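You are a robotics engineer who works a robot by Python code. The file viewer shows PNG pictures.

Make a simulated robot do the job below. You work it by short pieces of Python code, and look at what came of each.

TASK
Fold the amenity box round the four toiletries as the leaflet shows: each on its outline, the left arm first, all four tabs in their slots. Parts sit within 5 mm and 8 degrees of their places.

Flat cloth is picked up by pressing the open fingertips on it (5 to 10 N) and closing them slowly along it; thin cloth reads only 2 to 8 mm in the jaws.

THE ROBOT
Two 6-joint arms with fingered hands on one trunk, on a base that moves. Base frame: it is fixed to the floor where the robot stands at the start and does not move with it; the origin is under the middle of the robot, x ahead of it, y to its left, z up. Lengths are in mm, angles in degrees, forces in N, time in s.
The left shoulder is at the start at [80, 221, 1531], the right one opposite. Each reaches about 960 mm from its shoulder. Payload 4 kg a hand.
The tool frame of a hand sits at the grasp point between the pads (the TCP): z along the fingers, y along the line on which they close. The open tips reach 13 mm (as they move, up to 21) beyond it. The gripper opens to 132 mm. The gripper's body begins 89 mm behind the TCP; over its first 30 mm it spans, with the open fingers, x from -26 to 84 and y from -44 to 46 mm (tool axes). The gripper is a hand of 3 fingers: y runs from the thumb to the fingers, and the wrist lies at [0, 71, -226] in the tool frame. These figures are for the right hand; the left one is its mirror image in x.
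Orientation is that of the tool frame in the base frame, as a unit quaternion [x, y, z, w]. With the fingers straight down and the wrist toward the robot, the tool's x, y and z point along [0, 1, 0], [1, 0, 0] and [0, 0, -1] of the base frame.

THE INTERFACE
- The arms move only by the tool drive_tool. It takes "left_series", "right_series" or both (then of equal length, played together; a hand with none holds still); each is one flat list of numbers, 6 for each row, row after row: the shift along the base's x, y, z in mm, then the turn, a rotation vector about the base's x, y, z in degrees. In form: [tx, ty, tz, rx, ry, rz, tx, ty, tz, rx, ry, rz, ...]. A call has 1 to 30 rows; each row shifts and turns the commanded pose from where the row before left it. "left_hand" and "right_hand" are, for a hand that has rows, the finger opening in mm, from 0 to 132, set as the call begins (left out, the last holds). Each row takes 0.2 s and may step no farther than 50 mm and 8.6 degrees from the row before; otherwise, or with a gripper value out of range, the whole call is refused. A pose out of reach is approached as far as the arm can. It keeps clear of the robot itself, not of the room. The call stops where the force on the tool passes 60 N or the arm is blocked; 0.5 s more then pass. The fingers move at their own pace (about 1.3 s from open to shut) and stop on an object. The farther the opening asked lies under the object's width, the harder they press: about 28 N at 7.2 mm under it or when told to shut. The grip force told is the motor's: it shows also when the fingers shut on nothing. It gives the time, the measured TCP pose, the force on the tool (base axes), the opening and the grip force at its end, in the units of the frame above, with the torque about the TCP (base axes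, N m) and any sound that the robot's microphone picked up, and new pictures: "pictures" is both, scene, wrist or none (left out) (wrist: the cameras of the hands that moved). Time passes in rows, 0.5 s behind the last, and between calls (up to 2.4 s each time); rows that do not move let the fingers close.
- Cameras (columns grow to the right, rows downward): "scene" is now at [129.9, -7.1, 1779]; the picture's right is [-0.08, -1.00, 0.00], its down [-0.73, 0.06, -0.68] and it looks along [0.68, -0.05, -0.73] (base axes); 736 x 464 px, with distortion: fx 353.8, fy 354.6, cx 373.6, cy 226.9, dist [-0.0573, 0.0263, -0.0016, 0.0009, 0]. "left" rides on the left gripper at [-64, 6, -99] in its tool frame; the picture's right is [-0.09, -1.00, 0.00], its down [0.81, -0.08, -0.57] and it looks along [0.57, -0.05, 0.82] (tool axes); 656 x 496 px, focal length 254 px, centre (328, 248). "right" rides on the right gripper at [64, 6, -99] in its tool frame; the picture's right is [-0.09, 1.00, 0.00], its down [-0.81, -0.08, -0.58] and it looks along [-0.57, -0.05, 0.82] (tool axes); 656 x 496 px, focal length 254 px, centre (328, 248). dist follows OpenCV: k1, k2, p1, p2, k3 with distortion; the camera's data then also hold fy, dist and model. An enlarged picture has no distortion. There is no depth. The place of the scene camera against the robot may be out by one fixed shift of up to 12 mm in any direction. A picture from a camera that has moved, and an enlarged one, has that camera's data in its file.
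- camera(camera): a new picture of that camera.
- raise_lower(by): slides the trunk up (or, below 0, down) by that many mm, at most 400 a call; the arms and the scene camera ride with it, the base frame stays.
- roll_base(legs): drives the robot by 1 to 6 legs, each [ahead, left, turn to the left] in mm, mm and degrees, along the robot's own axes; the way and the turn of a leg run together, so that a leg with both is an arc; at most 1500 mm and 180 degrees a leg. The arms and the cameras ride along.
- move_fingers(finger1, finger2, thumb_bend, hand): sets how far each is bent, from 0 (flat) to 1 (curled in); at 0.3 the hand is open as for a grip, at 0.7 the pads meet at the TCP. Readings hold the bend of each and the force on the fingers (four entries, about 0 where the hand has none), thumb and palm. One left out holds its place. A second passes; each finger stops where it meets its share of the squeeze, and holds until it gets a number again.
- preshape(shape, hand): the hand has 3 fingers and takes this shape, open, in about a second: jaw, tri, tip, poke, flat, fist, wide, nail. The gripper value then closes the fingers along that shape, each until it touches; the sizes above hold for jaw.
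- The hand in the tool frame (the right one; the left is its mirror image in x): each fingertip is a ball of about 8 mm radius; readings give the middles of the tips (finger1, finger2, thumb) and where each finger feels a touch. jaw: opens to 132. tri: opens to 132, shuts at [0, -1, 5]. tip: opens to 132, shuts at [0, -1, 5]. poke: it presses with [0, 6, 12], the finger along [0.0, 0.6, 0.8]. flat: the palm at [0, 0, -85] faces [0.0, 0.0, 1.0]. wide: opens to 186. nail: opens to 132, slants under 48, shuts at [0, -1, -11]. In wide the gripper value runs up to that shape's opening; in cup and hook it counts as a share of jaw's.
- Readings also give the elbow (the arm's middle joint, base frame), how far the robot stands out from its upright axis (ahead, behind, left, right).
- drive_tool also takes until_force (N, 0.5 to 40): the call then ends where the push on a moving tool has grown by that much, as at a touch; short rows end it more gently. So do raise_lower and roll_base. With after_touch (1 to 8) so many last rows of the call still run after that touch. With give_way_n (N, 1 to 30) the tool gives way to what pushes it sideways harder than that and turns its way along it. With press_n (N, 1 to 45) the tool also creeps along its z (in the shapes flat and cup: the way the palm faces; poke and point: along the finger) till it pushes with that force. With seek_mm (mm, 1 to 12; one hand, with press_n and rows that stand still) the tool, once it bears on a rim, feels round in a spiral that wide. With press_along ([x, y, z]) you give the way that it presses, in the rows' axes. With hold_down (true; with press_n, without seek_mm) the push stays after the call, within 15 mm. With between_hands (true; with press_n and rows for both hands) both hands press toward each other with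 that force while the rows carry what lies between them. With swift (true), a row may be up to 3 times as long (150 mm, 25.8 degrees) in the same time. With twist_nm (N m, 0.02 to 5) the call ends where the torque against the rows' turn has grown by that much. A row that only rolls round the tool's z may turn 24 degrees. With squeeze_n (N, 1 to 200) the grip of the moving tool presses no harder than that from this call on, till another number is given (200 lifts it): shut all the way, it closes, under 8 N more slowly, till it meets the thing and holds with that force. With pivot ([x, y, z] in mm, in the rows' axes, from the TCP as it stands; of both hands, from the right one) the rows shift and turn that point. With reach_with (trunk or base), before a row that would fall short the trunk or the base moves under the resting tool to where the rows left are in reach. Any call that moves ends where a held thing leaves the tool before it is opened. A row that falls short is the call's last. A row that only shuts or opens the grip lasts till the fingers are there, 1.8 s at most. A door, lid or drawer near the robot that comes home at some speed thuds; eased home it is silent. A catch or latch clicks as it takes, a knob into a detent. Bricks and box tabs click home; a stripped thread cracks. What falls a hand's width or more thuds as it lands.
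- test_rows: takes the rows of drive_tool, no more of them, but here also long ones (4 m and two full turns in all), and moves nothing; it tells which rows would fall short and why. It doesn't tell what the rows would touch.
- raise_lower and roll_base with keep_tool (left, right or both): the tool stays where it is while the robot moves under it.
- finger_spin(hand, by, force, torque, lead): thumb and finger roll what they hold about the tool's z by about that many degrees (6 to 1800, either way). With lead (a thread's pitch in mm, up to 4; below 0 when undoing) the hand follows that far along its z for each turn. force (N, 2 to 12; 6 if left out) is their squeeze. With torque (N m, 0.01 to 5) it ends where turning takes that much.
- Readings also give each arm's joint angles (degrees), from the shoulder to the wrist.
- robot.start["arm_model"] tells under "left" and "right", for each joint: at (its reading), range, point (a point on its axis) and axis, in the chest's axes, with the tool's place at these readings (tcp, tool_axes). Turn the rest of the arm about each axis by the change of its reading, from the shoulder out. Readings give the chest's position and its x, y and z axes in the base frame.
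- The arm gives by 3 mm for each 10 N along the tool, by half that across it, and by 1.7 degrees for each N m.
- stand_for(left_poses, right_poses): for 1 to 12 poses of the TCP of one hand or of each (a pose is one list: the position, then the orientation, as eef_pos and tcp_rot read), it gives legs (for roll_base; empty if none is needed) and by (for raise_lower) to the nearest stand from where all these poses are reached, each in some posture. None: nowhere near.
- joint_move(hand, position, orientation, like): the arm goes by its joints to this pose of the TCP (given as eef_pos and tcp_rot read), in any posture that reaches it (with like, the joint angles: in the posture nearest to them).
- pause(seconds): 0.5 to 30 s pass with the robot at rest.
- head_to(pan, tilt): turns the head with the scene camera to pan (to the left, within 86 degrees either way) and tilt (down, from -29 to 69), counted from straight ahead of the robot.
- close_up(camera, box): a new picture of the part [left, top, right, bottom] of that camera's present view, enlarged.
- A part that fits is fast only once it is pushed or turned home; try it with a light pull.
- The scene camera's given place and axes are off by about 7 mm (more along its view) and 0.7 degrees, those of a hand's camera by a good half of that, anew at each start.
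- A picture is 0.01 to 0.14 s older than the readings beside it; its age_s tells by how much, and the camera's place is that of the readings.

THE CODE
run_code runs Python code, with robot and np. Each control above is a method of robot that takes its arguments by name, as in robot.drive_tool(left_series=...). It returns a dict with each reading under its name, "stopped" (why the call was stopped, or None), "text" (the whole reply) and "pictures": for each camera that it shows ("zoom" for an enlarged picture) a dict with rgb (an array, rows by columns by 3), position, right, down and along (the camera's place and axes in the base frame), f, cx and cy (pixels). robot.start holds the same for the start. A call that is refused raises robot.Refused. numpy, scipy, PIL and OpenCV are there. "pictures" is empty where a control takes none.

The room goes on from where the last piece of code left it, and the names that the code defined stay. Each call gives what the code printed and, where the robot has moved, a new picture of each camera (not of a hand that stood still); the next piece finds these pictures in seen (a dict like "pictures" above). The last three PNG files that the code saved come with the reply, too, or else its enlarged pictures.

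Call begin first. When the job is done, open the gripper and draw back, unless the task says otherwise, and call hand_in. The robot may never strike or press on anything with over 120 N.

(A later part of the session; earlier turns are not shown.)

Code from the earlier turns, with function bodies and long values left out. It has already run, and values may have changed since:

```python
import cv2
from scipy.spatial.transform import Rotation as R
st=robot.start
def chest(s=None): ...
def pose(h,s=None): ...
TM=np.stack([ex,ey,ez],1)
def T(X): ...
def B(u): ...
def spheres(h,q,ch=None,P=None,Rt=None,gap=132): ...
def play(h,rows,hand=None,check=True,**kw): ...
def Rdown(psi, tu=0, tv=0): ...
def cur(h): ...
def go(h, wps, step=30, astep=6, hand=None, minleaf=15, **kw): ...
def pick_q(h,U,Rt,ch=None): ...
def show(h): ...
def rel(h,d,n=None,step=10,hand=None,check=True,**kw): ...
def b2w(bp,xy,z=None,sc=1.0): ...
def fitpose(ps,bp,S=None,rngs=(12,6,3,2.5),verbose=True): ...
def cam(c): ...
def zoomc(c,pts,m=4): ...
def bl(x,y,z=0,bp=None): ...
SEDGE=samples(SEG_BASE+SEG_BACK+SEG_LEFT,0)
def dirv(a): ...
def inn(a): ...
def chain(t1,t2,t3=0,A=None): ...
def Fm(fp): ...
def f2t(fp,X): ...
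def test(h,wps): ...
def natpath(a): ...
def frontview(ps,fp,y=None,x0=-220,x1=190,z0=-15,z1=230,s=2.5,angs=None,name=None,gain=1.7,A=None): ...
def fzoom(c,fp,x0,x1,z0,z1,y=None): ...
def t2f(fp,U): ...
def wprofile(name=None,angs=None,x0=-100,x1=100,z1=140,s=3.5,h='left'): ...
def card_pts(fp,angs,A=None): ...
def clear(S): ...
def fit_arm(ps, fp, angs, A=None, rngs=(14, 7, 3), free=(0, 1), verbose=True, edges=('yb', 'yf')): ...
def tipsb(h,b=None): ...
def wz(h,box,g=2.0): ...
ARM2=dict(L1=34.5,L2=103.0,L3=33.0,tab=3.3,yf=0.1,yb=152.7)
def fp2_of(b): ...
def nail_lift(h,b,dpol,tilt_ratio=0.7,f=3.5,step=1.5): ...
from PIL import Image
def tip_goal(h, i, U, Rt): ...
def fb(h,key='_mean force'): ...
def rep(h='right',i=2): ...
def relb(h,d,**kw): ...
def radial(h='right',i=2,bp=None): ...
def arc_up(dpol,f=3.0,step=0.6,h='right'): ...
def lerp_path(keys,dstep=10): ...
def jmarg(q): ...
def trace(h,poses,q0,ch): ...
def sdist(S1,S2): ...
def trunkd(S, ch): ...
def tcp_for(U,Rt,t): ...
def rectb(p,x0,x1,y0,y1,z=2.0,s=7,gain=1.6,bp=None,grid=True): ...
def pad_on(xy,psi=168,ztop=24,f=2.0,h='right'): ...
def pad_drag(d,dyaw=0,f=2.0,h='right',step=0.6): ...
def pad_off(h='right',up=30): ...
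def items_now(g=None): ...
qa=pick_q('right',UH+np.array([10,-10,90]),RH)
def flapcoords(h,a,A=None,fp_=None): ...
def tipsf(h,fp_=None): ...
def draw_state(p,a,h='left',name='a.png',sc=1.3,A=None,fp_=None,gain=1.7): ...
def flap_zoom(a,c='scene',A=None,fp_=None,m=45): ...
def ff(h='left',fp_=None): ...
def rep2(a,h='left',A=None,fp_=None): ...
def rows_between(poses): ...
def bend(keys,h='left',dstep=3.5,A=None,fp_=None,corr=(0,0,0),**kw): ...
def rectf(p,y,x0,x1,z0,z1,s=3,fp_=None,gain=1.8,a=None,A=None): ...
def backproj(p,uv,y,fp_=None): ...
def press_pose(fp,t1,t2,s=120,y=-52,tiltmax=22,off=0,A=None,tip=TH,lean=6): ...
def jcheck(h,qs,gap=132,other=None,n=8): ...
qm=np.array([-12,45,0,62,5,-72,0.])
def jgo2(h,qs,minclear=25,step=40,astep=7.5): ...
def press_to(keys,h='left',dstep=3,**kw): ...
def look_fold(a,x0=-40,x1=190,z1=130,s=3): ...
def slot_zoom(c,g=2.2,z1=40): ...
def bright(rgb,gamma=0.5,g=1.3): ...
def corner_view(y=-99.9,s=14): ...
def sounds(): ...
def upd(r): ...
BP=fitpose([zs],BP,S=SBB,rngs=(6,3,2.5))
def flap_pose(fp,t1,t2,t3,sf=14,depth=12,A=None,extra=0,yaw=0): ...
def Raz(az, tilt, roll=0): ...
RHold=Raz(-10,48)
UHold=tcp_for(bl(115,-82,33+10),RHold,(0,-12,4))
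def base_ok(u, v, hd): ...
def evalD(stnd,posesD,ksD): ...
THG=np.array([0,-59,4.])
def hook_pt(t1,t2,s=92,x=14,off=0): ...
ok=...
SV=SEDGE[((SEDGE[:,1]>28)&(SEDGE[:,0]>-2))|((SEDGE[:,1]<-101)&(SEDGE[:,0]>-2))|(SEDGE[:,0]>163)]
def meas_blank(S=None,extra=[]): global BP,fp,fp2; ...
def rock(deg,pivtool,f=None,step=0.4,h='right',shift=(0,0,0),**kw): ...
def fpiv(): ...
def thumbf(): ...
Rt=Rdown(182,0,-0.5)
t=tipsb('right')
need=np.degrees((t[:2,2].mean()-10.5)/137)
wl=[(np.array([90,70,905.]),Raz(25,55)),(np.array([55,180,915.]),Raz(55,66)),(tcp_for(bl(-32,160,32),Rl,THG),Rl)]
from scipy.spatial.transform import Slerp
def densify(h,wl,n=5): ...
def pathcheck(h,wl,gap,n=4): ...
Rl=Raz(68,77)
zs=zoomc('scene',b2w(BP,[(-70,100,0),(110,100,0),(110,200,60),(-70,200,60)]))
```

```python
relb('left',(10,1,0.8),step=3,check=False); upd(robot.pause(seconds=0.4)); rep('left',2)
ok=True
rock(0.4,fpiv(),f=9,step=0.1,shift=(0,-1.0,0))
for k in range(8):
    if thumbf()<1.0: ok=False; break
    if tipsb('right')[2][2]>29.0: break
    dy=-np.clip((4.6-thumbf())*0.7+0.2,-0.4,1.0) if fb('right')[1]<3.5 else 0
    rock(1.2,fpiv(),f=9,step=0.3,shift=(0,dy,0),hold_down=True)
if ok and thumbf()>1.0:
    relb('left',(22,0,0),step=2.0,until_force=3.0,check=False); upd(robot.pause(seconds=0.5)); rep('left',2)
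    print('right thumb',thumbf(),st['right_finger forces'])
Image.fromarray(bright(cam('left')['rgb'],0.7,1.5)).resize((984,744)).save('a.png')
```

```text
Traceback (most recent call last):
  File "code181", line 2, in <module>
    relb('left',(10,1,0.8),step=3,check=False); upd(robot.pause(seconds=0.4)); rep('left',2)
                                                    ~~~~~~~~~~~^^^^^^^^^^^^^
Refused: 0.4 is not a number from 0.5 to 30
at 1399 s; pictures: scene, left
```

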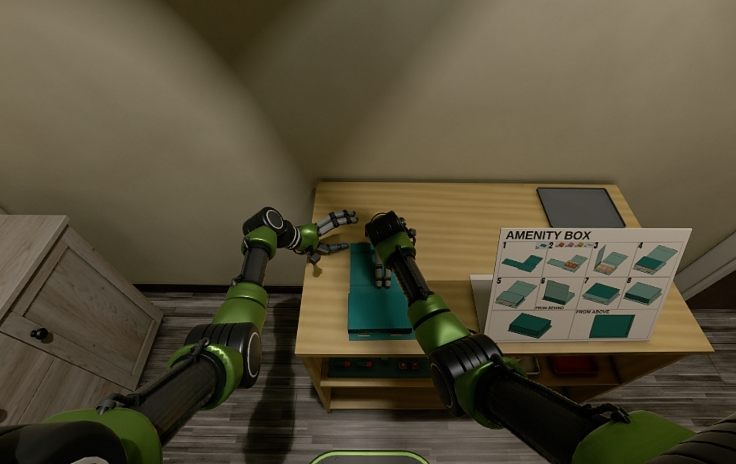

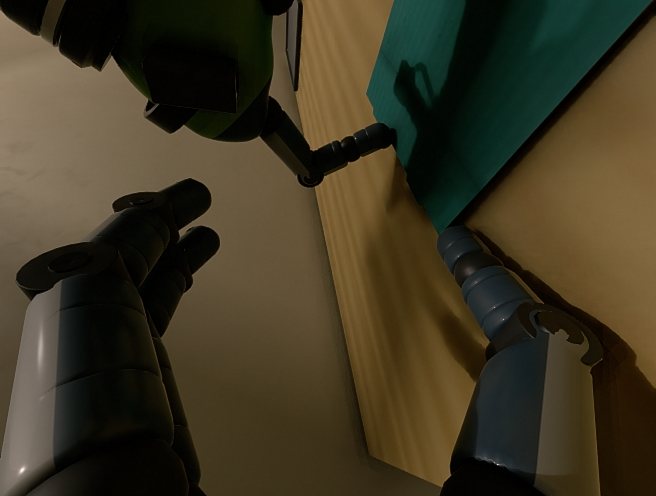

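```python
upd(robot.pause(seconds=0.5)); rep('left',2)
ok=True
rock(0.4,fpiv(),f=9,step=0.1,shift=(0,-1.0,0))
for k in range(8):
    if thumbf()<1.0: ok=False; break
    if tipsb('right')[2][2]>29.0: break
    dy=-np.clip((4.6-thumbf())*0.7+0.2,-0.4,1.0) if fb('right')[1]<3.5 else 0
    rock(1.2,fpiv(),f=9,step=0.3,shift=(0,dy,0),hold_down=True)
if ok and thumbf()>1.0:
    relb('left',(22,0,0),step=2.0,until_force=3.0,check=False); upd(robot.pause(seconds=0.5)); rep('left',2)
    print('right thumb',thumbf(),st['right_finger forces'])
Image.fromarray(bright(cam('left')['rgb'],0.7,1.5)).resize((984,744)).save('a.png')
```

```text
tip [-11.6, 159.2, 10.0] F [0.15, 0.09, 0.27] ff [0.1, 0.0, 0.1, 0.1, 0.1, 0.0] touch None tiptool [-0.3, -61.0, 4.7]
thumb [ 89.1 167.7  18.2] fingers [89.1 29.1  9. ] F [0.3 1.4 8.2] ff [4.1, 4.5, 0.0, 0.0, 4.0, 0.0] thumb tool [-0.1, -34.8, -11.7]
thumb [ 88.9 167.2  20.4] fingers [89.4 28.4 10.3] F [0.4 2.9 9.8] ff [4.8, 5.2, 0.0, 0.0, 4.2, 0.0] thumb tool [-0.6, -35.1, -10.8]
thumb [ 89.  166.   21.9] fingers [89.4 27.5  8.7] F [0.5 2.4 9.4] ff [5.0, 5.0, 0.1, 0.0, 3.8, 0.1] thumb tool [-0.6, -35.1, -10.8]
thumb [ 87.9 167.   24.9] fingers [89.2 29.7  8. ] F [ 0.4  3.6 10.5] ff [5.3, 5.5, 0.0, 0.1, 3.7, 0.1] thumb tool [-0.6, -35.1, -10.8]
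thumb [ 88.1 165.6  27.8] fingers [89.3 28.7  8.1] F [0.4 2.3 9.5] ff [5.0, 4.9, 0.0, 0.0, 3.3, 0.0] thumb tool [-0.6, -35.1, -10.8]
thumb [ 89.1 163.6  29.2] fingers [90.2 27.6  7.1] F [-0.4  5.  10.8] ff [5.3, 5.5, 0.0, 0.0, 4.7, 0.0] thumb tool [-0.6, -35.1, -10.8]
STOP stopped in row 11 (left hand): the force on the tool changed by as much as was asked; the commanded pose now lies on the row's line, as far along as the tool got
tip [9.7, 159.1, 11.0] F [-1.28, 0.05, -3.22] ff [0.1, 0.0, 0.0, 0.0, 3.2, 0.0] touch [None, None, [-1.0, -53.6, -7.6]] tiptool [0.0, -60.9, 3.6]
right thumb 4.7 [4.0, 4.1, 0.0, 0.1, 4.7, 0.1]
at 1413 s; pictures: scene, right, left, a.png
```

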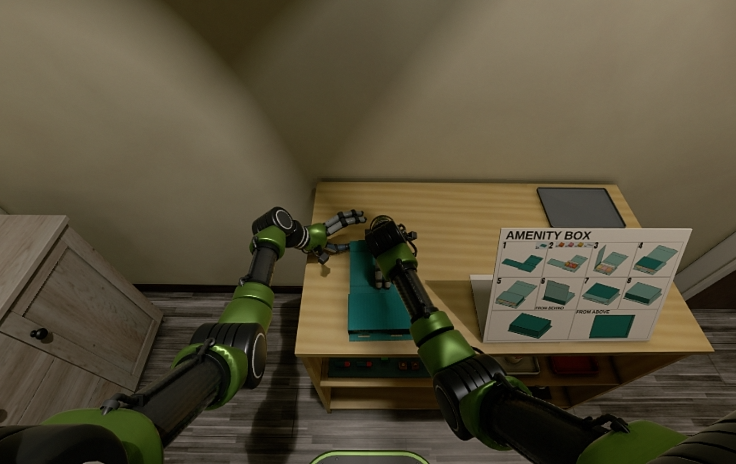

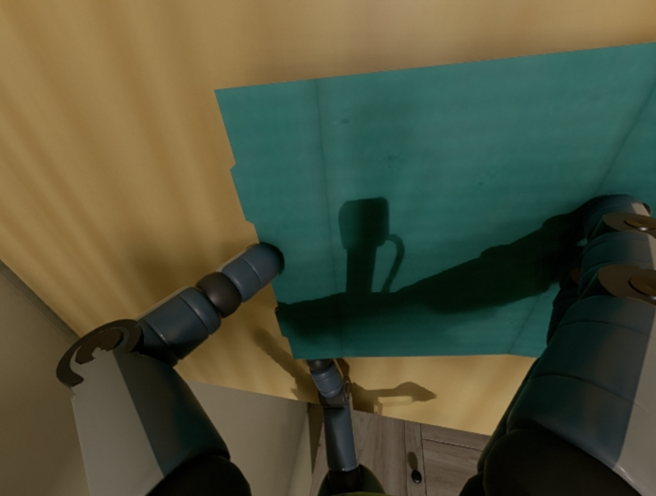

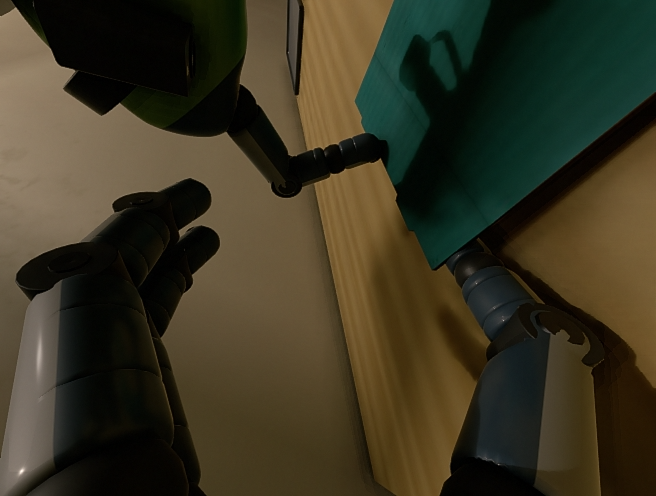

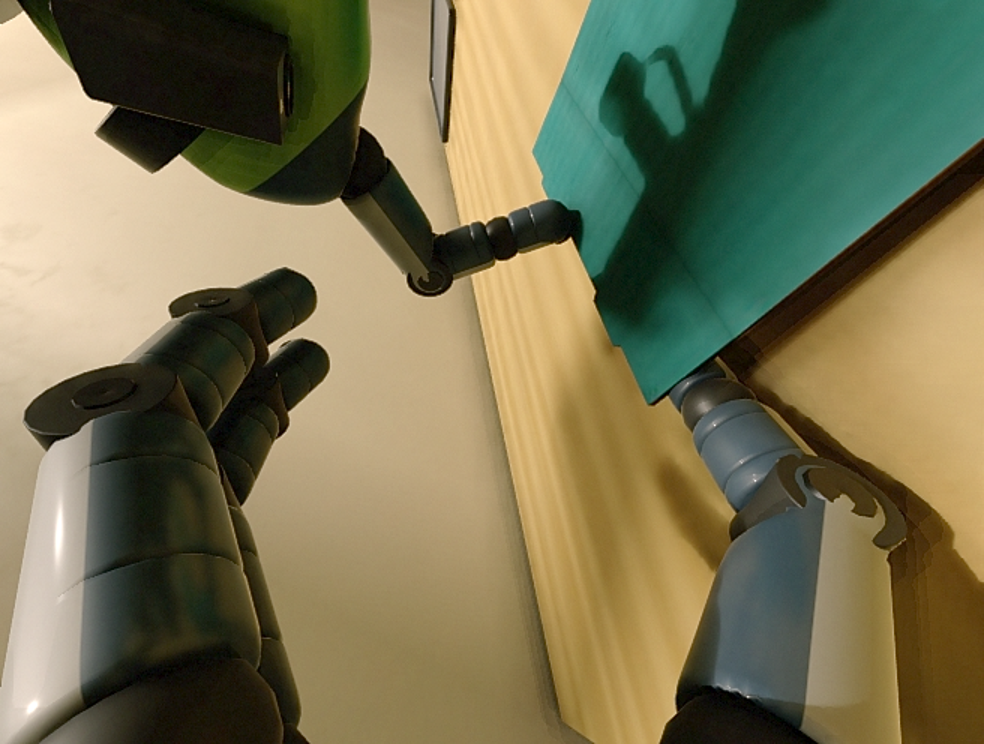

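```python
upd(robot.move_fingers(thumb_bend=0.42,hand='right')); upd(robot.pause(seconds=1.0))
print(np.round(tipsb('right'),1),st['right_finger forces'],fb('right')); rep('left',2)
rel('right',(0,0,5),step=1.2,check=False); rel('right',(0,0,10),step=4,check=False); rel('right',(15,0,45),step=10)
upd(robot.preshape(shape='jaw',hand='right')); print(np.round(tipsb('right'),1))
play('right',[np.r_[TM@np.array([8,-5,6.]),0,0,0]]*8,hand=8); show('right'); rep('left',2)
RHold=Raz(-12,56); UHold=tcp_for(bl(112,-78,33+11),RHold,(0,-12,4))
qa=pick_q('right',UHold+np.array([10,-10,75]),RHold); print(qa, pick_q('right',UHold,RHold))
jcheck('right',[np.array([-22,22,0,85,-5,-85,-60.]),qa],gap=8,n=6)
```

```text
[[102.   22.9   9.9]
 [ 78.2  23.5   9.5]
 [ 89.9 178.7  25.5]] [3.5, 5.0, 0.0, 0.1, 0.0, 0.1] [-0.39  1.28  5.93]
tip [9.7, 159.6, 10.5] F [0.25, -0.05, -0.7] ff [0.0, 0.0, 0.1, 0.1, 0.6, 0.0] touch [None, None, [-1.9, -52.9, -7.0]] tiptool [-0.4, -60.5, 3.7]
STOP stopped in row 2 (right hand): the held thing left the tool; the commanded pose is now the measured one
[[116.1  56.1  41.8]
 [ 91.2  57.5  40.3]
 [103.8 203.3  73.2]]
right U [283.82 231.57 931.5 ] z [-0.004, 0.208, -0.978] y [0.031, -0.978, -0.208] F [0.6  1.43 0.  ] gap 9.9 grip 0.1 stop None q [-15.0, 11.0, 0.0, 99.0, -12.0, -59.0, -166.0]
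Traceback (most recent call last):
  File "code183", line 6, in <module>
    play('right',[np.r_[TM@np.array([8,-5,6.]),0,0,0]]*8,hand=8); show('right'); rep('left',2)
                                                                                 ~~~^^^^^^^^^^
  File "code111", line 5, in rep
    print('tip',np.round(tipsb(h)[i],1).tolist(),'F',np.round(fb(h),2).tolist(),'ff',st[h+'_finger forces'],'touch',st.get(h+'_touch'),'tiptool',st[h+'_fingertips'][i])
                                                              ~~^^^
  File "code111", line 3, in fb
    return Fm(BP).T@TM.T@np.array(st[h+key])
                                  ~~^^^^^^^
KeyError: 'left_mean force'
at 1423 s; pictures: scene, right
```

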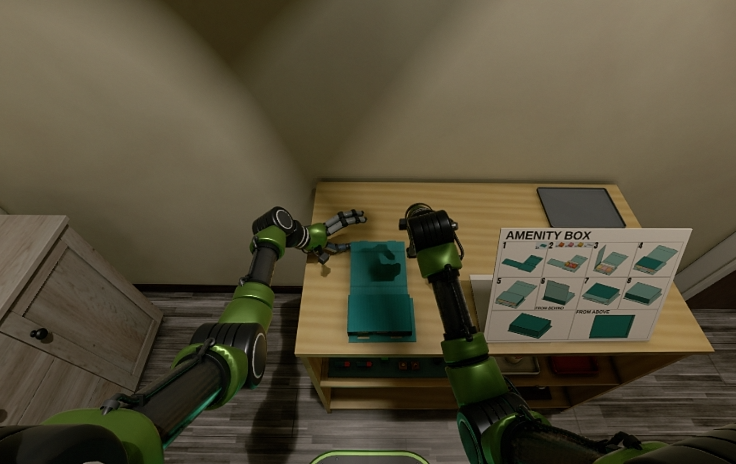

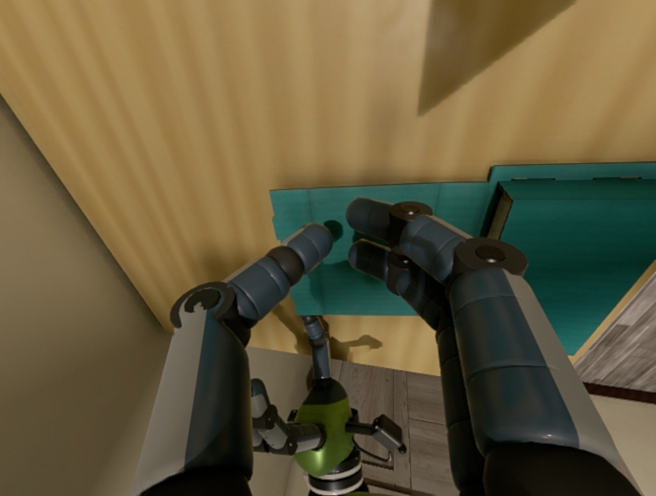

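```python
upd(robot.pause(seconds=0.5)); rep('left',2)
z=zoomc('scene',b2w(BP,[(-15,-125,0),(180,-125,0),(180,60,0),(-15,60,0)]))
SF2=SEDGE[((SEDGE[:,1]<-101)&(SEDGE[:,0]>-2))|(SEDGE[:,0]>163)]; print(len(SF2))
BP=fitpose([z],BP,S=SF2,rngs=(6,3,2.5)); fp=BP.copy(); fp2=fp2_of(BP); M=TM@Fm(BP)
CARD=np.vstack([card_pts(fp,(90,90,90)),card_pts(fp2,(4,4,0),ARM2)])
RHold=Raz(-12,56); UHold=tcp_for(bl(112,-80,33+11),RHold,(0,-12,4))
qa=pick_q('right',UHold+np.array([5,0,70]),RHold); print(qa, pick_q('right',UHold,RHold))
qm=np.array([-20,8,0,108,-5,-88,-70.])
jcheck('right',[qm,qa],gap=8,n=6)
```

```text
tip [9.2, 160.2, 9.7] F [0.64, 0.42, -0.08] ff [0.0, 0.0, 0.1, 0.0, 0.2, 0.0] touch None tiptool [0.1, -61.1, 3.5]
71
Traceback (most recent call last):
  File "code184", line 5, in <module>
    BP=fitpose([z],BP,S=SF2,rngs=(6,3,2.5)); fp=BP.copy(); fp2=fp2_of(BP); M=TM@Fm(BP)
  File "code28", line 77, in fitpose
    s=least_squares(f,bp,loss='soft_l1',f_scale=0.5);bp=s.x
  File "code28", line 76, in <lambda>
    f=lambda x:np.concatenate([resid(p,x,S_,m) for p,m in zip(ps,ms) if len(m)])
               ~~~~~~~~~~~~~~^^^^^^^^^^^^^^^^^^^^^^^^^^^^^^^^^^^^^^^^^^^^^^^^^^^
ValueError: need at least one array to concatenate
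at 1423 s; pictures: scene, 1813_zoom.png
```

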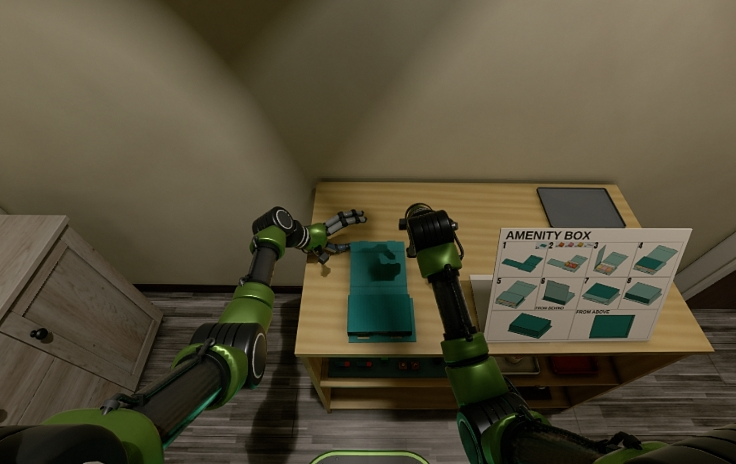

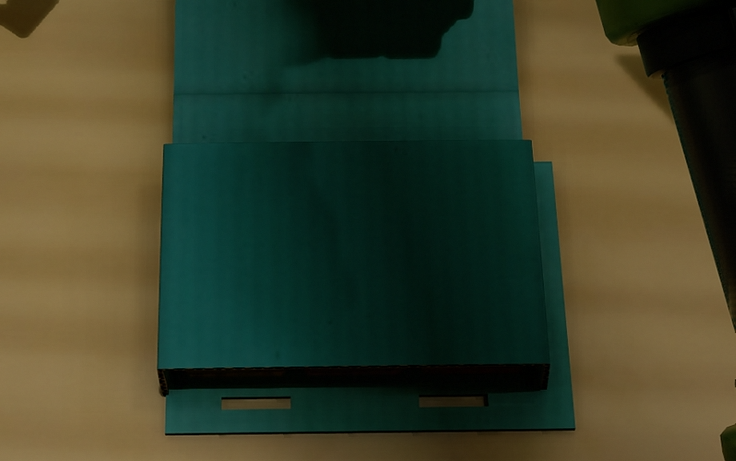

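```python
SF2=SEDGE[((SEDGE[:,1]<-101)&(SEDGE[:,0]>-2))|(SEDGE[:,0]>163)|((SEDGE[:,1]>28)&(SEDGE[:,1]<60)&(SEDGE[:,0]>-2))]; print(len(SF2))
for rg in [(20,10,5,3)]:
    try: bp=fitpose([z],BP+np.array([0,-4,0]),S=SF2,rngs=rg); print(bp,BP)
    except Exception as e: print(e)
im=rectb(z,-15,175,-130,50,s=5,bp=bp,gain=2.0)
cv2.rectangle(im,(15*5,50*5),(int((165.1+15)*5),int((50+115.6)*5)),(255,0,0),1)
Image.fromarray(im).save('a.png')
```

```text
87
need at least one array to concatenate
at 1423 s; pictures: a.png
```

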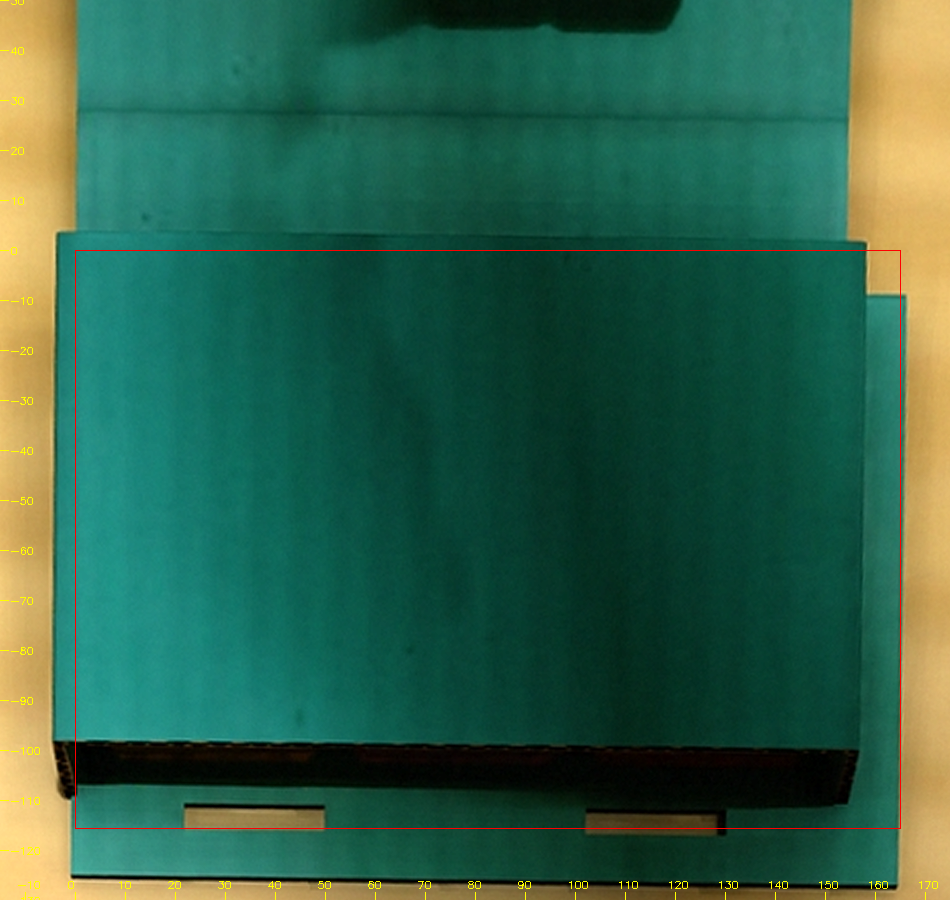

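```python
g=np.array([122.0,131.0,1.5])
for S_ in (SF2,SV):
    try: bp=fitpose([z],g,S=S_,rngs=(8,4,2.5)); print(bp); break
    except Exception as e: print(e); bp=g
BP=np.array(bp); fp=BP.copy(); fp2=fp2_of(BP); M=TM@Fm(BP)
im=rectb(z,-15,175,-130,50,s=5,gain=2.0)
cv2.rectangle(im,(15*5,50*5),(int((165.1+15)*5),int((50+115.6)*5)),(255,0,0),1)
Image.fromarray(im).save('a.png')
print(np.round(tipsb('left'),1))
CARD=np.vstack([card_pts(fp,(90,90,90)),card_pts(fp2,(4,4,0),ARM2)])
RHold=Raz(-12,56); UHold=tcp_for(bl(112,-80,33+11),RHold,(0,-12,4))
qa=pick_q('right',UHold+np.array([5,0,70]),RHold); print(qa, pick_q('right',UHold,RHold))
qm=np.array([-20,8,0,108,-5,-88,-70.])
jcheck('right',[qm,qa],gap=8,n=6)
```

```text
blank [123.2, 130.72, 1.43] n 87 med 0.03
[123.2  130.72   1.43]
[[ 38.2 167.  127.3]
 [ 29.9 189.7 127.7]
 [  6.5 169.4   9.7]]
[-28.83 -17.     0.   127.06  -4.53 -94.74  15.75] [-29.8  -18.13   0.   116.16  -4.8  -82.82  17.66]
0.17 [251. 209. 934.] {'leaf': 84, 'wall': 327, 'table': 118, 'card': 99} arm 109 tr 261
0.33 [220. 194. 940.] {'leaf': 104, 'wall': 341, 'table': 125, 'card': 101} arm 99 tr 258
0.5 [194. 184. 950.] {'leaf': 128, 'wall': 356, 'table': 130, 'card': 109} arm 93 tr 256
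0.67 [172. 178. 962.] {'leaf': 142, 'wall': 369, 'table': 136, 'card': 117} arm 91 tr 253
0.83 [157. 175. 974.] {'leaf': 150, 'wall': 380, 'table': 142, 'card': 119} arm 88 tr 251
1.0 [149. 175. 985.] {'leaf': 157, 'wall': 387, 'table': 148, 'card': 122} arm 90 tr 248
0.17 [151. 160. 979.] {'leaf': 162, 'wall': 410, 'table': 138, 'card': 108} arm 92 tr 239
0.33 [159. 143. 973.] {'leaf': 167, 'wall': 431, 'table': 130, 'card': 98} arm 101 tr 234
0.5 [173. 125. 966.] {'leaf': 173, 'wall': 448, 'table': 122, 'card': 90} arm 115 tr 233
0.67 [192. 106. 959.] {'leaf': 180, 'wall': 467, 'table': 114, 'card': 83} arm 136 tr 232
0.83 [215.  83. 953.] {'leaf': 183, 'wall': 489, 'table': 108, 'card': 76} arm 151 tr 231
1.0 [241.  57. 946.] {'leaf': 184, 'wall': 514, 'table': 103, 'card': 72} arm 159 tr 230
at 1423 s; pictures: a.png
```

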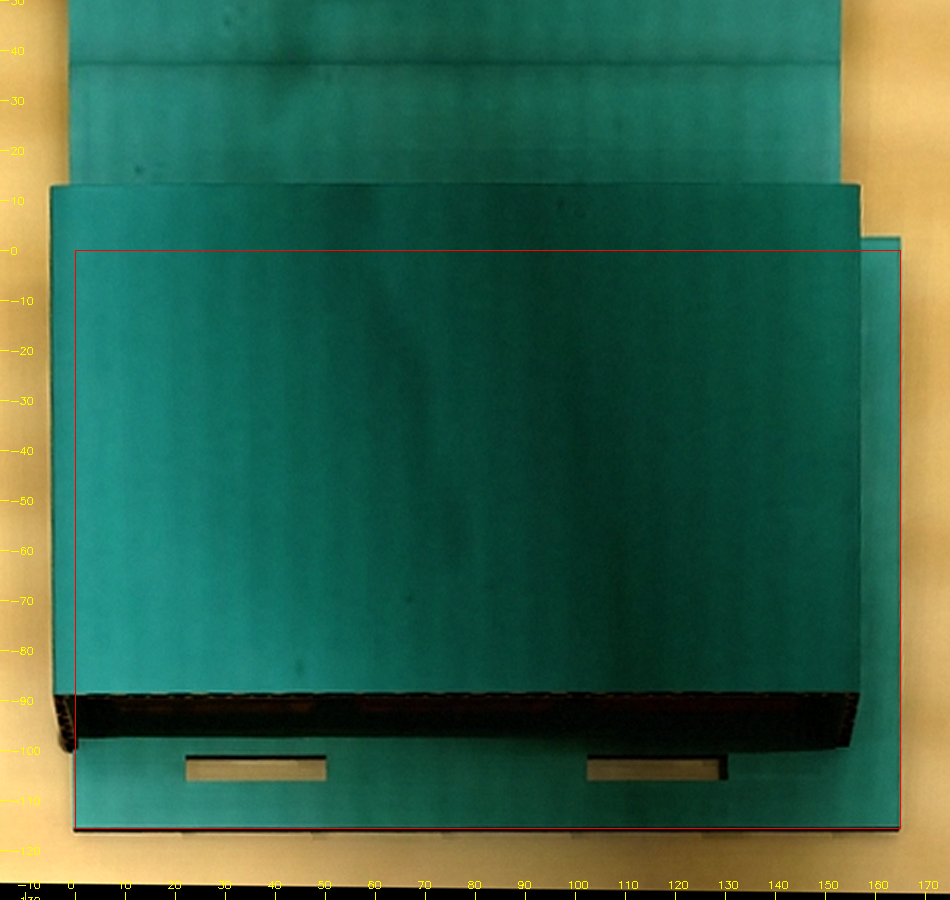

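```python
jgo2('right',[qm,qa])
go('right',[(UHold+np.array([0,0,12]),RHold)],step=15,minleaf=10)
rel('right',(0,0,-22),step=1.5,until_force=3.0,check=False)
play('right',[np.zeros(6)]*8,press_n=9,press_along=[0,0,-1],hold_down=True,check=False); upd(robot.pause(seconds=0.5)); rep('right',2); rep('left',2)
relb('left',(8,-16,3),step=3,check=False); upd(robot.pause(seconds=0.5)); rep('left',2)
Image.fromarray(bright(cam('left')['rgb'],0.7,1.5)).resize((984,744)).save('a.png')
```

```text
clear {'leaf': 68, 'wall': 311, 'table': 103, 'card': 72, 'arm': 88}
STOP stopped in row 12 (right hand): the force on the tool changed by as much as was asked; the commanded pose now lies on the row's line, as far along as the tool got
tip [113.0, -81.2, 41.5] F [1.11, -1.0, 9.48] ff [0.0, 0.1, 0.0, 0.0, 10.3, 0.0] touch [None, None, [-0.9, -30.6, -5.1]] tiptool [-0.4, -13.0, 4.4]
tip [9.1, 167.9, 9.9] F [-0.0, 0.21, -0.83] ff [0.0, 0.0, 0.0, 0.1, 0.7, 0.1] touch [None, None, [-1.6, -52.8, -5.7]] tiptool [-0.3, -60.8, 4.5]
tip [15.4, 150.3, 14.4] F [-0.7, 1.41, -0.91] ff [0.0, 0.0, 0.1, 0.0, 1.3, 0.0] touch [None, None, [-2.5, -53.1, -14.4]] tiptool [-0.3, -60.8, 4.5]
at 1438 s; pictures: scene, right, left, a.png
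```

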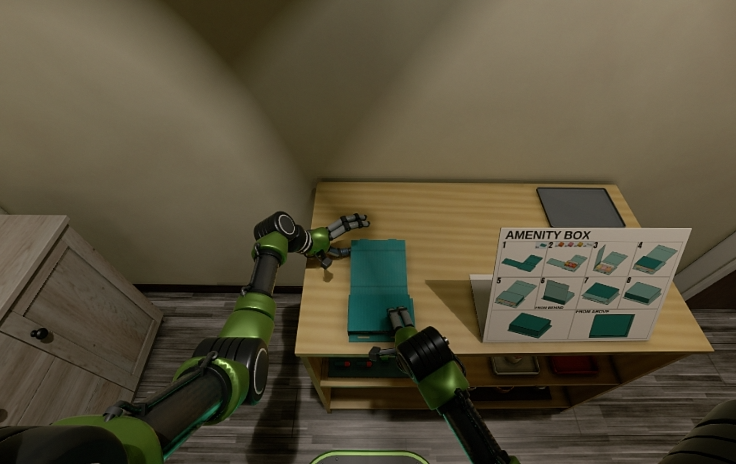

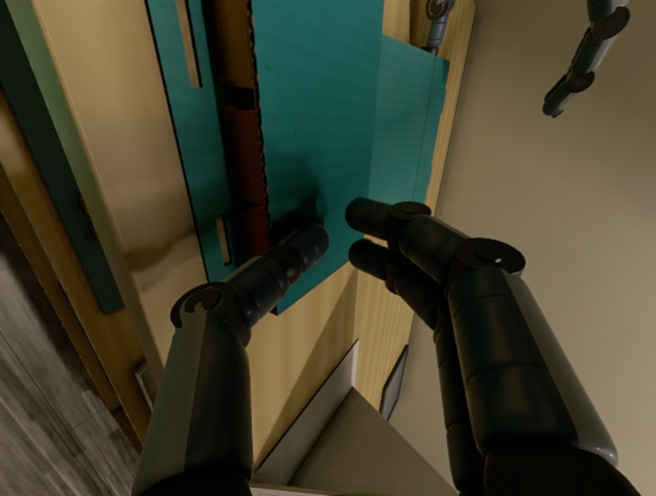

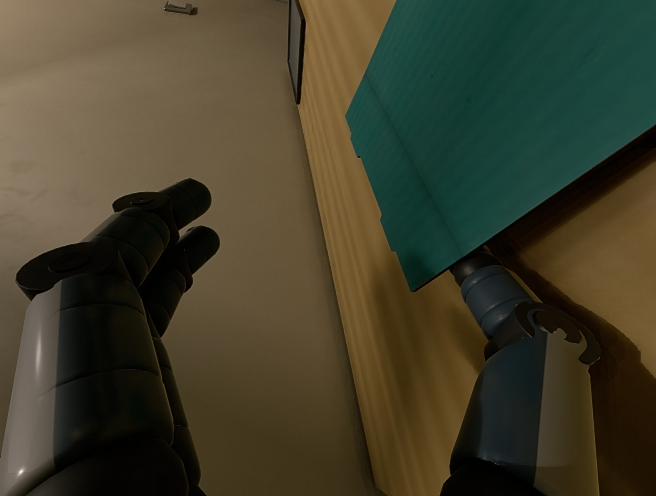

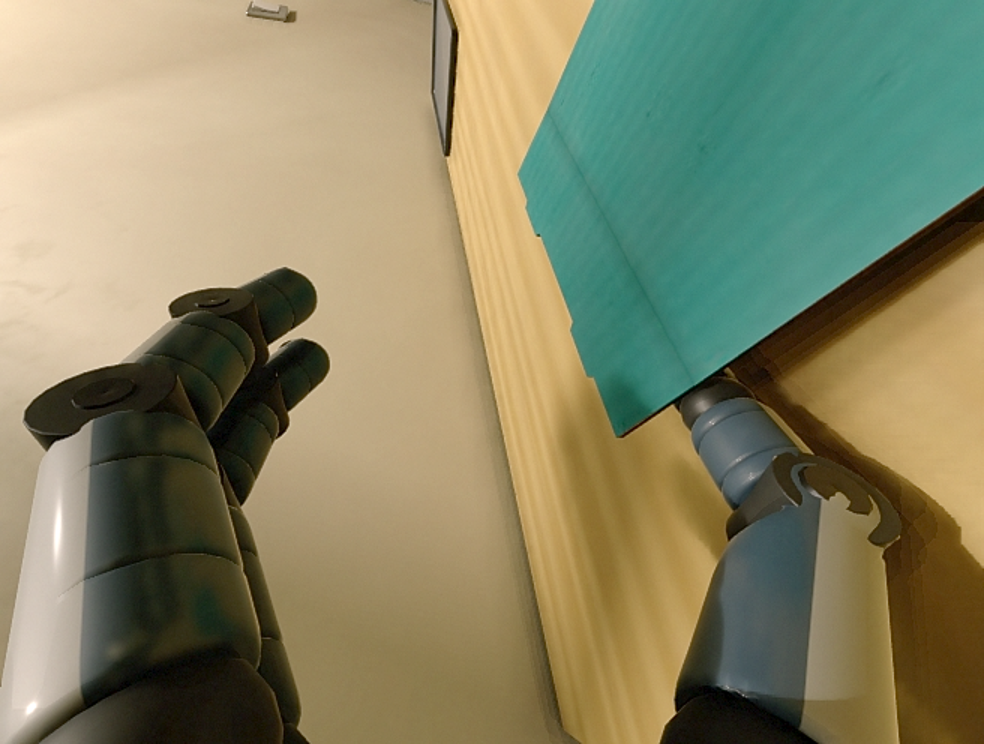

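```python
play('right',[np.zeros(6)]*8,press_n=15,press_along=[0,0,-1],hold_down=True,check=False)
def hook_pt(t1,t2,s=92,x=15,off=0):
    c=chain(t1,t2,0,ARM2); t=t1+t2
    return f2t(fp2,c[1]+s*dirv(t)-(10+off)*inn(t)+np.array([0,x,0]))
print(t2f(fp2,hook_pt(6,4,115)),tipsf('left',fp2)[2])
def hook_move(keys,dstep=3.0,**kw):
    ks=lerp_path(keys,dstep); P=[hook_pt(k[0],k[1],k[2]) for k in ks]
    rows=[np.r_[TM@(b-a),0,0,0] for a,b in zip(P[:-1],P[1:])]
    play('left',rows,**kw); upd(robot.pause(seconds=0.6))
    print(keys[-1],'tip',np.round(tipsf('left',fp2)[2],1),'F',np.round(ff('left',fp2)[0],2),st['left_finger forces'][4],st.get('left_touch'),'R',np.round(fb('right'),1))
hook_move([(6,4,115),(18,12,106),(35,20,100)])
def look2(a,h='left',z1=190):
    pts=b2w(BP,[(-30,-125,0),(180,-125,0),(180,170,30),(-30,170,30),(0,60,z1),(150,60,z1),(0,-60,z1)])
    zs=zoomc('scene',pts); draw_state(zs,a,h=h,name='a.png',A=ARM2,fp_=fp2)
    pl=cam('left')
    Image.fromarray(np.hstack([rectf(pl,0.1,-150,140,-10,z1,s=2.4,fp_=fp2,a=a,A=ARM2),rectf(zs,0.1,-150,140,-10,z1,s=2.4,fp_=fp2,a=a,A=ARM2)])).save('b.png')
    return zs,pl
look2((35,20,0));
```

```text
[-149.3    15.     14.73] [-151.68   15.93   14.94]
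(35, 20, 100) tip [-97.4  14.9  97.5] F [-1.17 -0.92 -1.85] 2.3 [None, None, [-6.2, -58.2, -13.4]] R [ 0.7 -1.1 16.3]
at 1446 s; pictures: scene, left, a.png, b.png
```

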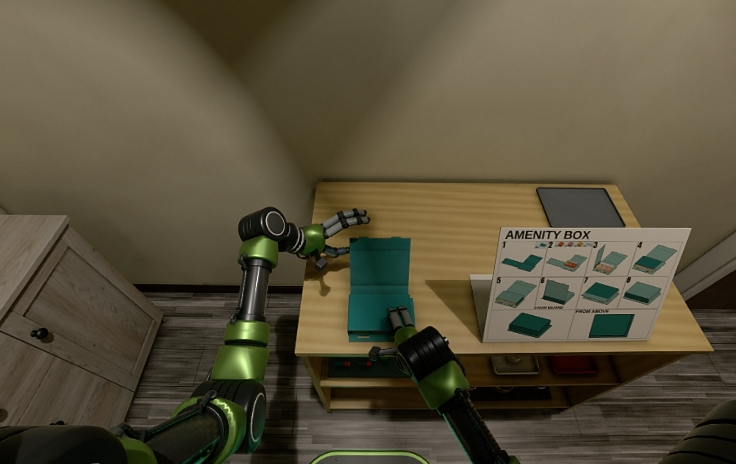

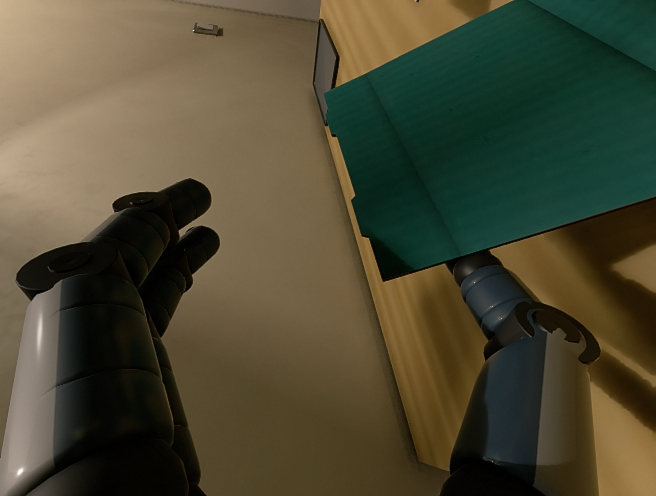

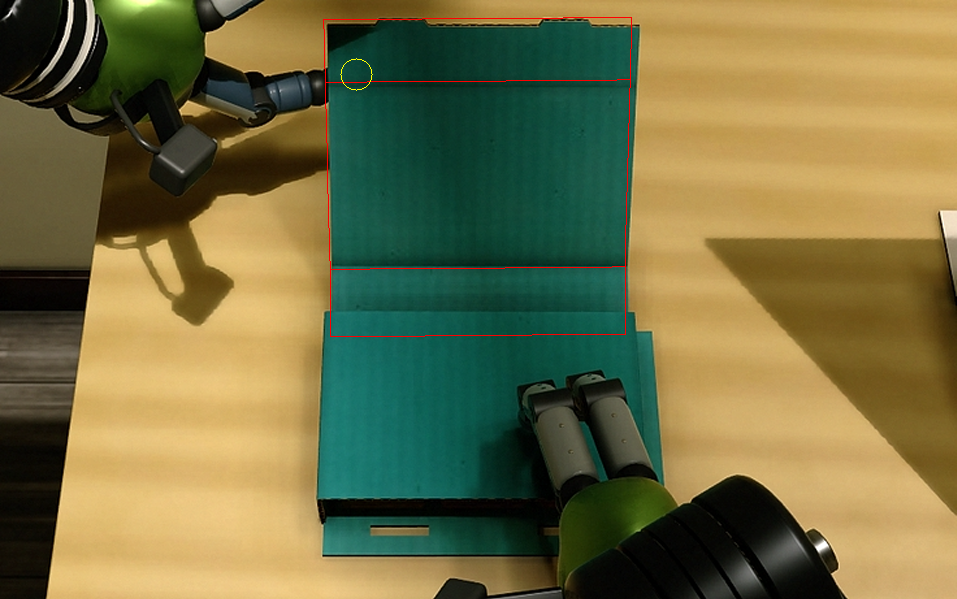

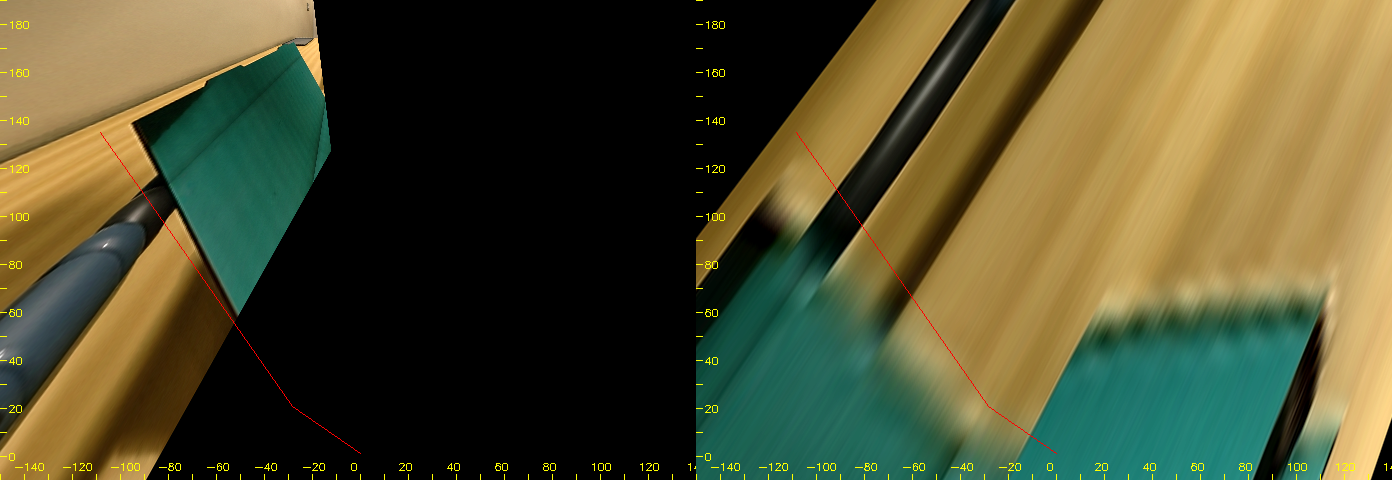

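```python
K=[(35,20,100),(27,15,100),(21,11,100),(16,8,100),(12,6,100)]
for a,b in zip(K[:-1],K[1:]):
    hook_move([a,b]); hcur=b
    if st['left_finger forces'][4]<0.3: break
pl=cam('left'); Image.fromarray(rectf(pl,0.1,-180,0,-10,150,s=4,fp_=fp2,a=(hcur[0],hcur[1]+4,0),A=ARM2)).save('b.png')
RHold=Raz(-12,77); TH104=np.array([0,-61,4.]); UHold=tcp_for(bl(112,-74,33+9),RHold,TH104)
U0,R0=cur('right')
wr=[(U0+np.array([0,-10,35]),R0),(UHold+np.array([0,-10,30]),RHold),(UHold,RHold)]
pathcheck('right',wr,104,n=2)
```

```text
(27, 15, 100) tip [-114.    16.9   75.1] F [-0.78 -0.41 -0.41] 0.7 [None, None, [-6.3, -56.0, -12.9]] R [ 2.2 -1.8 14.4]
(21, 11, 100) tip [-125.8   16.6   55.7] F [-0.08  0.01 -0.14] 0.3 None R [ 2.2 -1.1 14.1]
(16, 8, 100) tip [-131.8   15.3   40. ] F [ 0.09 -0.02 -0.15] 0.0 None R [ 1.8 -1.  13.8]
[236.  51. 893.] [-30. -18.   0. 119.  -5. -85.  18.] m 28 {'leaf': 177, 'wall': 498, 'table': 18, 'card': 18} arm 142 tr 229
[236.  46. 910.] [-31. -19.   0. 122.  -5. -88.  18.] m 25 {'leaf': 182, 'wall': 503, 'table': 35, 'card': 29} arm 146 tr 229
[236.  53. 932.] [-33. -23.   0. 123.  -9. -76.  21.] m 24 {'leaf': 183, 'wall': 509, 'table': 46, 'card': 26} arm 154 tr 227
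[235.  59. 953.] [-34. -26.   0. 123. -15. -63.  25.] m 24 {'leaf': 184, 'wall': 514, 'table': 59, 'card': 30} arm 155 tr 225
[235.  64. 938.] [-34. -25.   0. 120. -15. -61.  25.] m 27 {'leaf': 179, 'wall': 509, 'table': 44, 'card': 14} arm 157 tr 226
[235.  69. 923.] [-33. -24.   0. 117. -14. -59.  25.] m 30 {'leaf': 173, 'wall': 504, 'table': 29, 'card': -2} arm 151 tr 227
True (4, 'every row is in reach')
at 1452 s; pictures: scene, left, b.png
```

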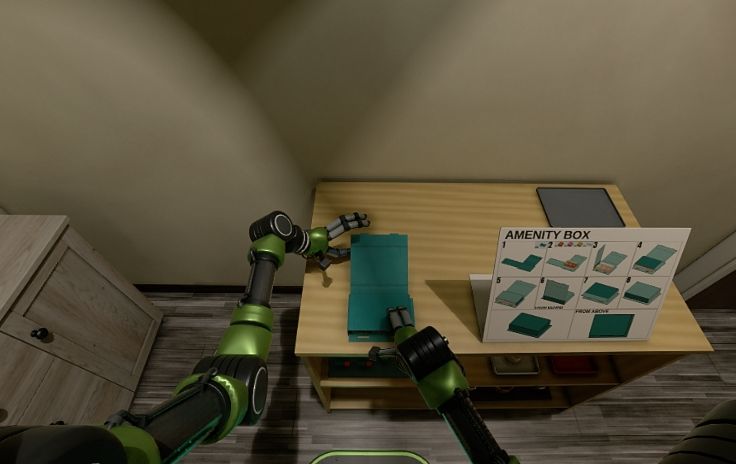

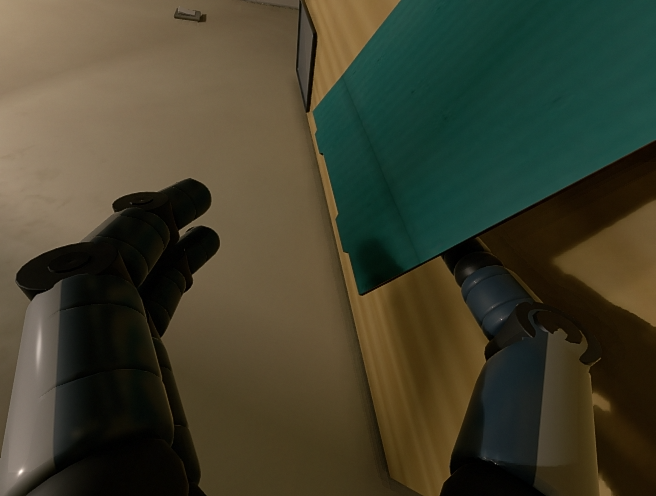

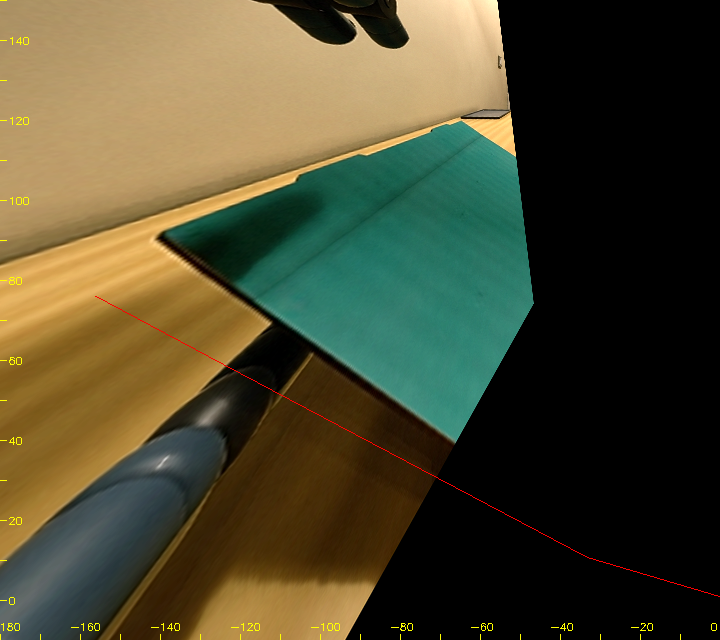

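```python
rel('right',(0,0,6),step=1.2,check=False)
go('right',wr[:2],step=14,astep=4,minleaf=-100)
play('right',[np.zeros(6)]*7,hand=104,check=False); print(st['right_fingertips'])
upd(robot.move_fingers(finger1=0.0,finger2=0.0,hand='right'))
for i in range(6):
    upd(robot.pause(seconds=1.5))
    if max(st['right_bend'][:2])<0.02: break
print(st['right_fingertips'],st['right_bend'])
go('right',[(tip_goal('right',2,bl(112,-72,33+16),RHold),RHold)],step=8,minleaf=-100)
rel('right',(0,0,-16),step=1.2,until_force=3.0,check=False)
play('right',[np.zeros(6)]*12,press_n=15,press_along=[0,0,-1],hold_down=True,check=False); upd(robot.pause(seconds=0.5)); rep('right',2)
print(np.round(tipsb('right'),1))
P,Rt=pose('right'); print('contact',np.round(t2f(fp,T(P+Rt@np.array(st['right_touch'][2]))),1))
```

```text
[[12.5, 59.6, 5.1], [-11.7, 60.2, 6.2], [-0.4, -61.1, 4.2]]
[[12.7, 103.2, -13.2], [-11.1, 103.6, -13.6], [-0.4, -61.1, 4.2]] [0.0, 0.0, 0.39]
STOP stopped in row 11 (right hand): the force on the tool changed by as much as was asked; the commanded pose now lies on the row's line, as far along as the tool got
tip [109.5, -71.2, 41.8] F [1.28, -5.45, 14.07] ff [0.1, 0.0, 0.1, 0.1, 14.7, 0.1] touch [None, None, [0.6, -57.5, 7.1]] tiptool [-0.5, -50.1, 4.8]
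[[ 92.4 -56.4 195.1]
 [115.8 -52.2 195.7]
 [109.5 -71.2  41.8]]
contact [108.3 -70.8  34.1]
at 1468 s; pictures: scene, right
```

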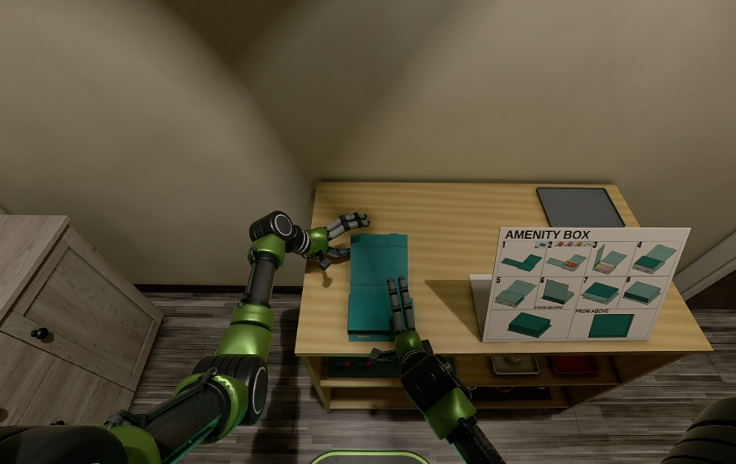

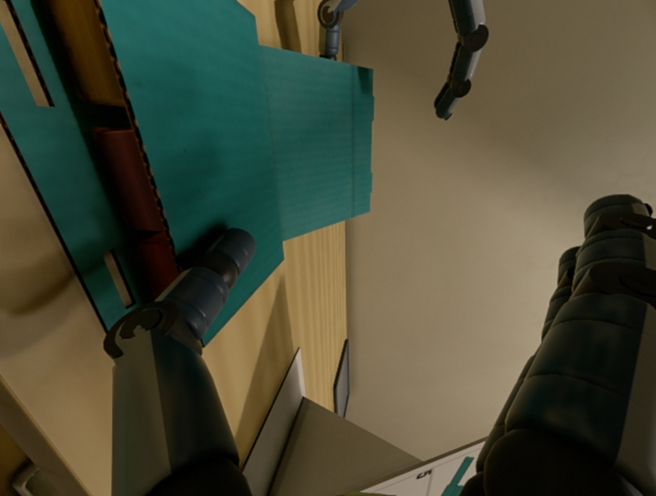

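```python
play('right',[np.r_[M@np.array([0,-0.4,0]),0,0,0]]*4,press_n=14,press_along=[0,0,-1],hold_down=True,check=False); upd(robot.pause(seconds=0.5)); rep('right',2)
K=[hcur,(28,15,100),(42,23,100),(58,31,99),(70,38,98)]
for a,b in zip(K[:-1],K[1:]):
    hook_move([a,b]); hcur=b
    if st['left_finger forces'][4]>5: break
def look2(a,h=('left','right'),z1=190):
    pts=b2w(BP,[(-30,-125,0),(180,-125,0),(180,60,30),(-30,60,30),(0,30,z1),(150,30,z1),(0,-100,z1-60)])
    zs=zoomc('scene',pts); draw_state(zs,a,h=list(h),name='a.png',A=ARM2,fp_=fp2)
    pl=cam('left')
    Image.fromarray(np.hstack([rectf(pl,0.1,-80,160,-10,z1,s=2.8,fp_=fp2,a=a,A=ARM2,gain=2.2),rectf(pl,152.7,-80,160,-10,z1,s=2.8,fp_=fp2,a=a,A=ARM2,gain=2.2)])).save('b.png')
    return zs,pl
look2((hcur[0],hcur[1]+5,0));
```

```text
tip [109.5, -71.2, 41.8] F [1.57, -3.2, 12.85] ff [0.0, 0.1, 0.1, 0.1, 13.2, 0.0] touch [None, None, [1.1, -58.0, 7.0]] tiptool [-0.5, -50.1, 4.8]
(28, 15, 100) tip [-112.7   16.3   75.4] F [-0.6  -0.76 -1.86] 1.7 [None, None, [-6.5, -56.1, -12.7]] R [ 2.1 -3.3 13. ]
(42, 23, 100) tip [-80.1  16.4 110.8] F [-1.05 -1.32 -2.09] 2.3 [None, None, [-7.0, -58.7, -12.8]] R [ 1.9 -1.9 13.1]
(58, 31, 99) tip [-31.8  15.2 128.5] F [-1.86 -1.28 -0.58] 2.3 [None, None, [-7.5, -63.0, -12.8]] R [ 2.7 -1.  14.2]
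(70, 38, 98) tip [  7.6  16.3 129.3] F [-1.95 -1.17  0.37] 1.4 [None, None, [-6.6, -65.7, -15.8]] R [ 2.8 -0.8 14.1]
at 1480 s; pictures: scene, left, a.png, b.png
```

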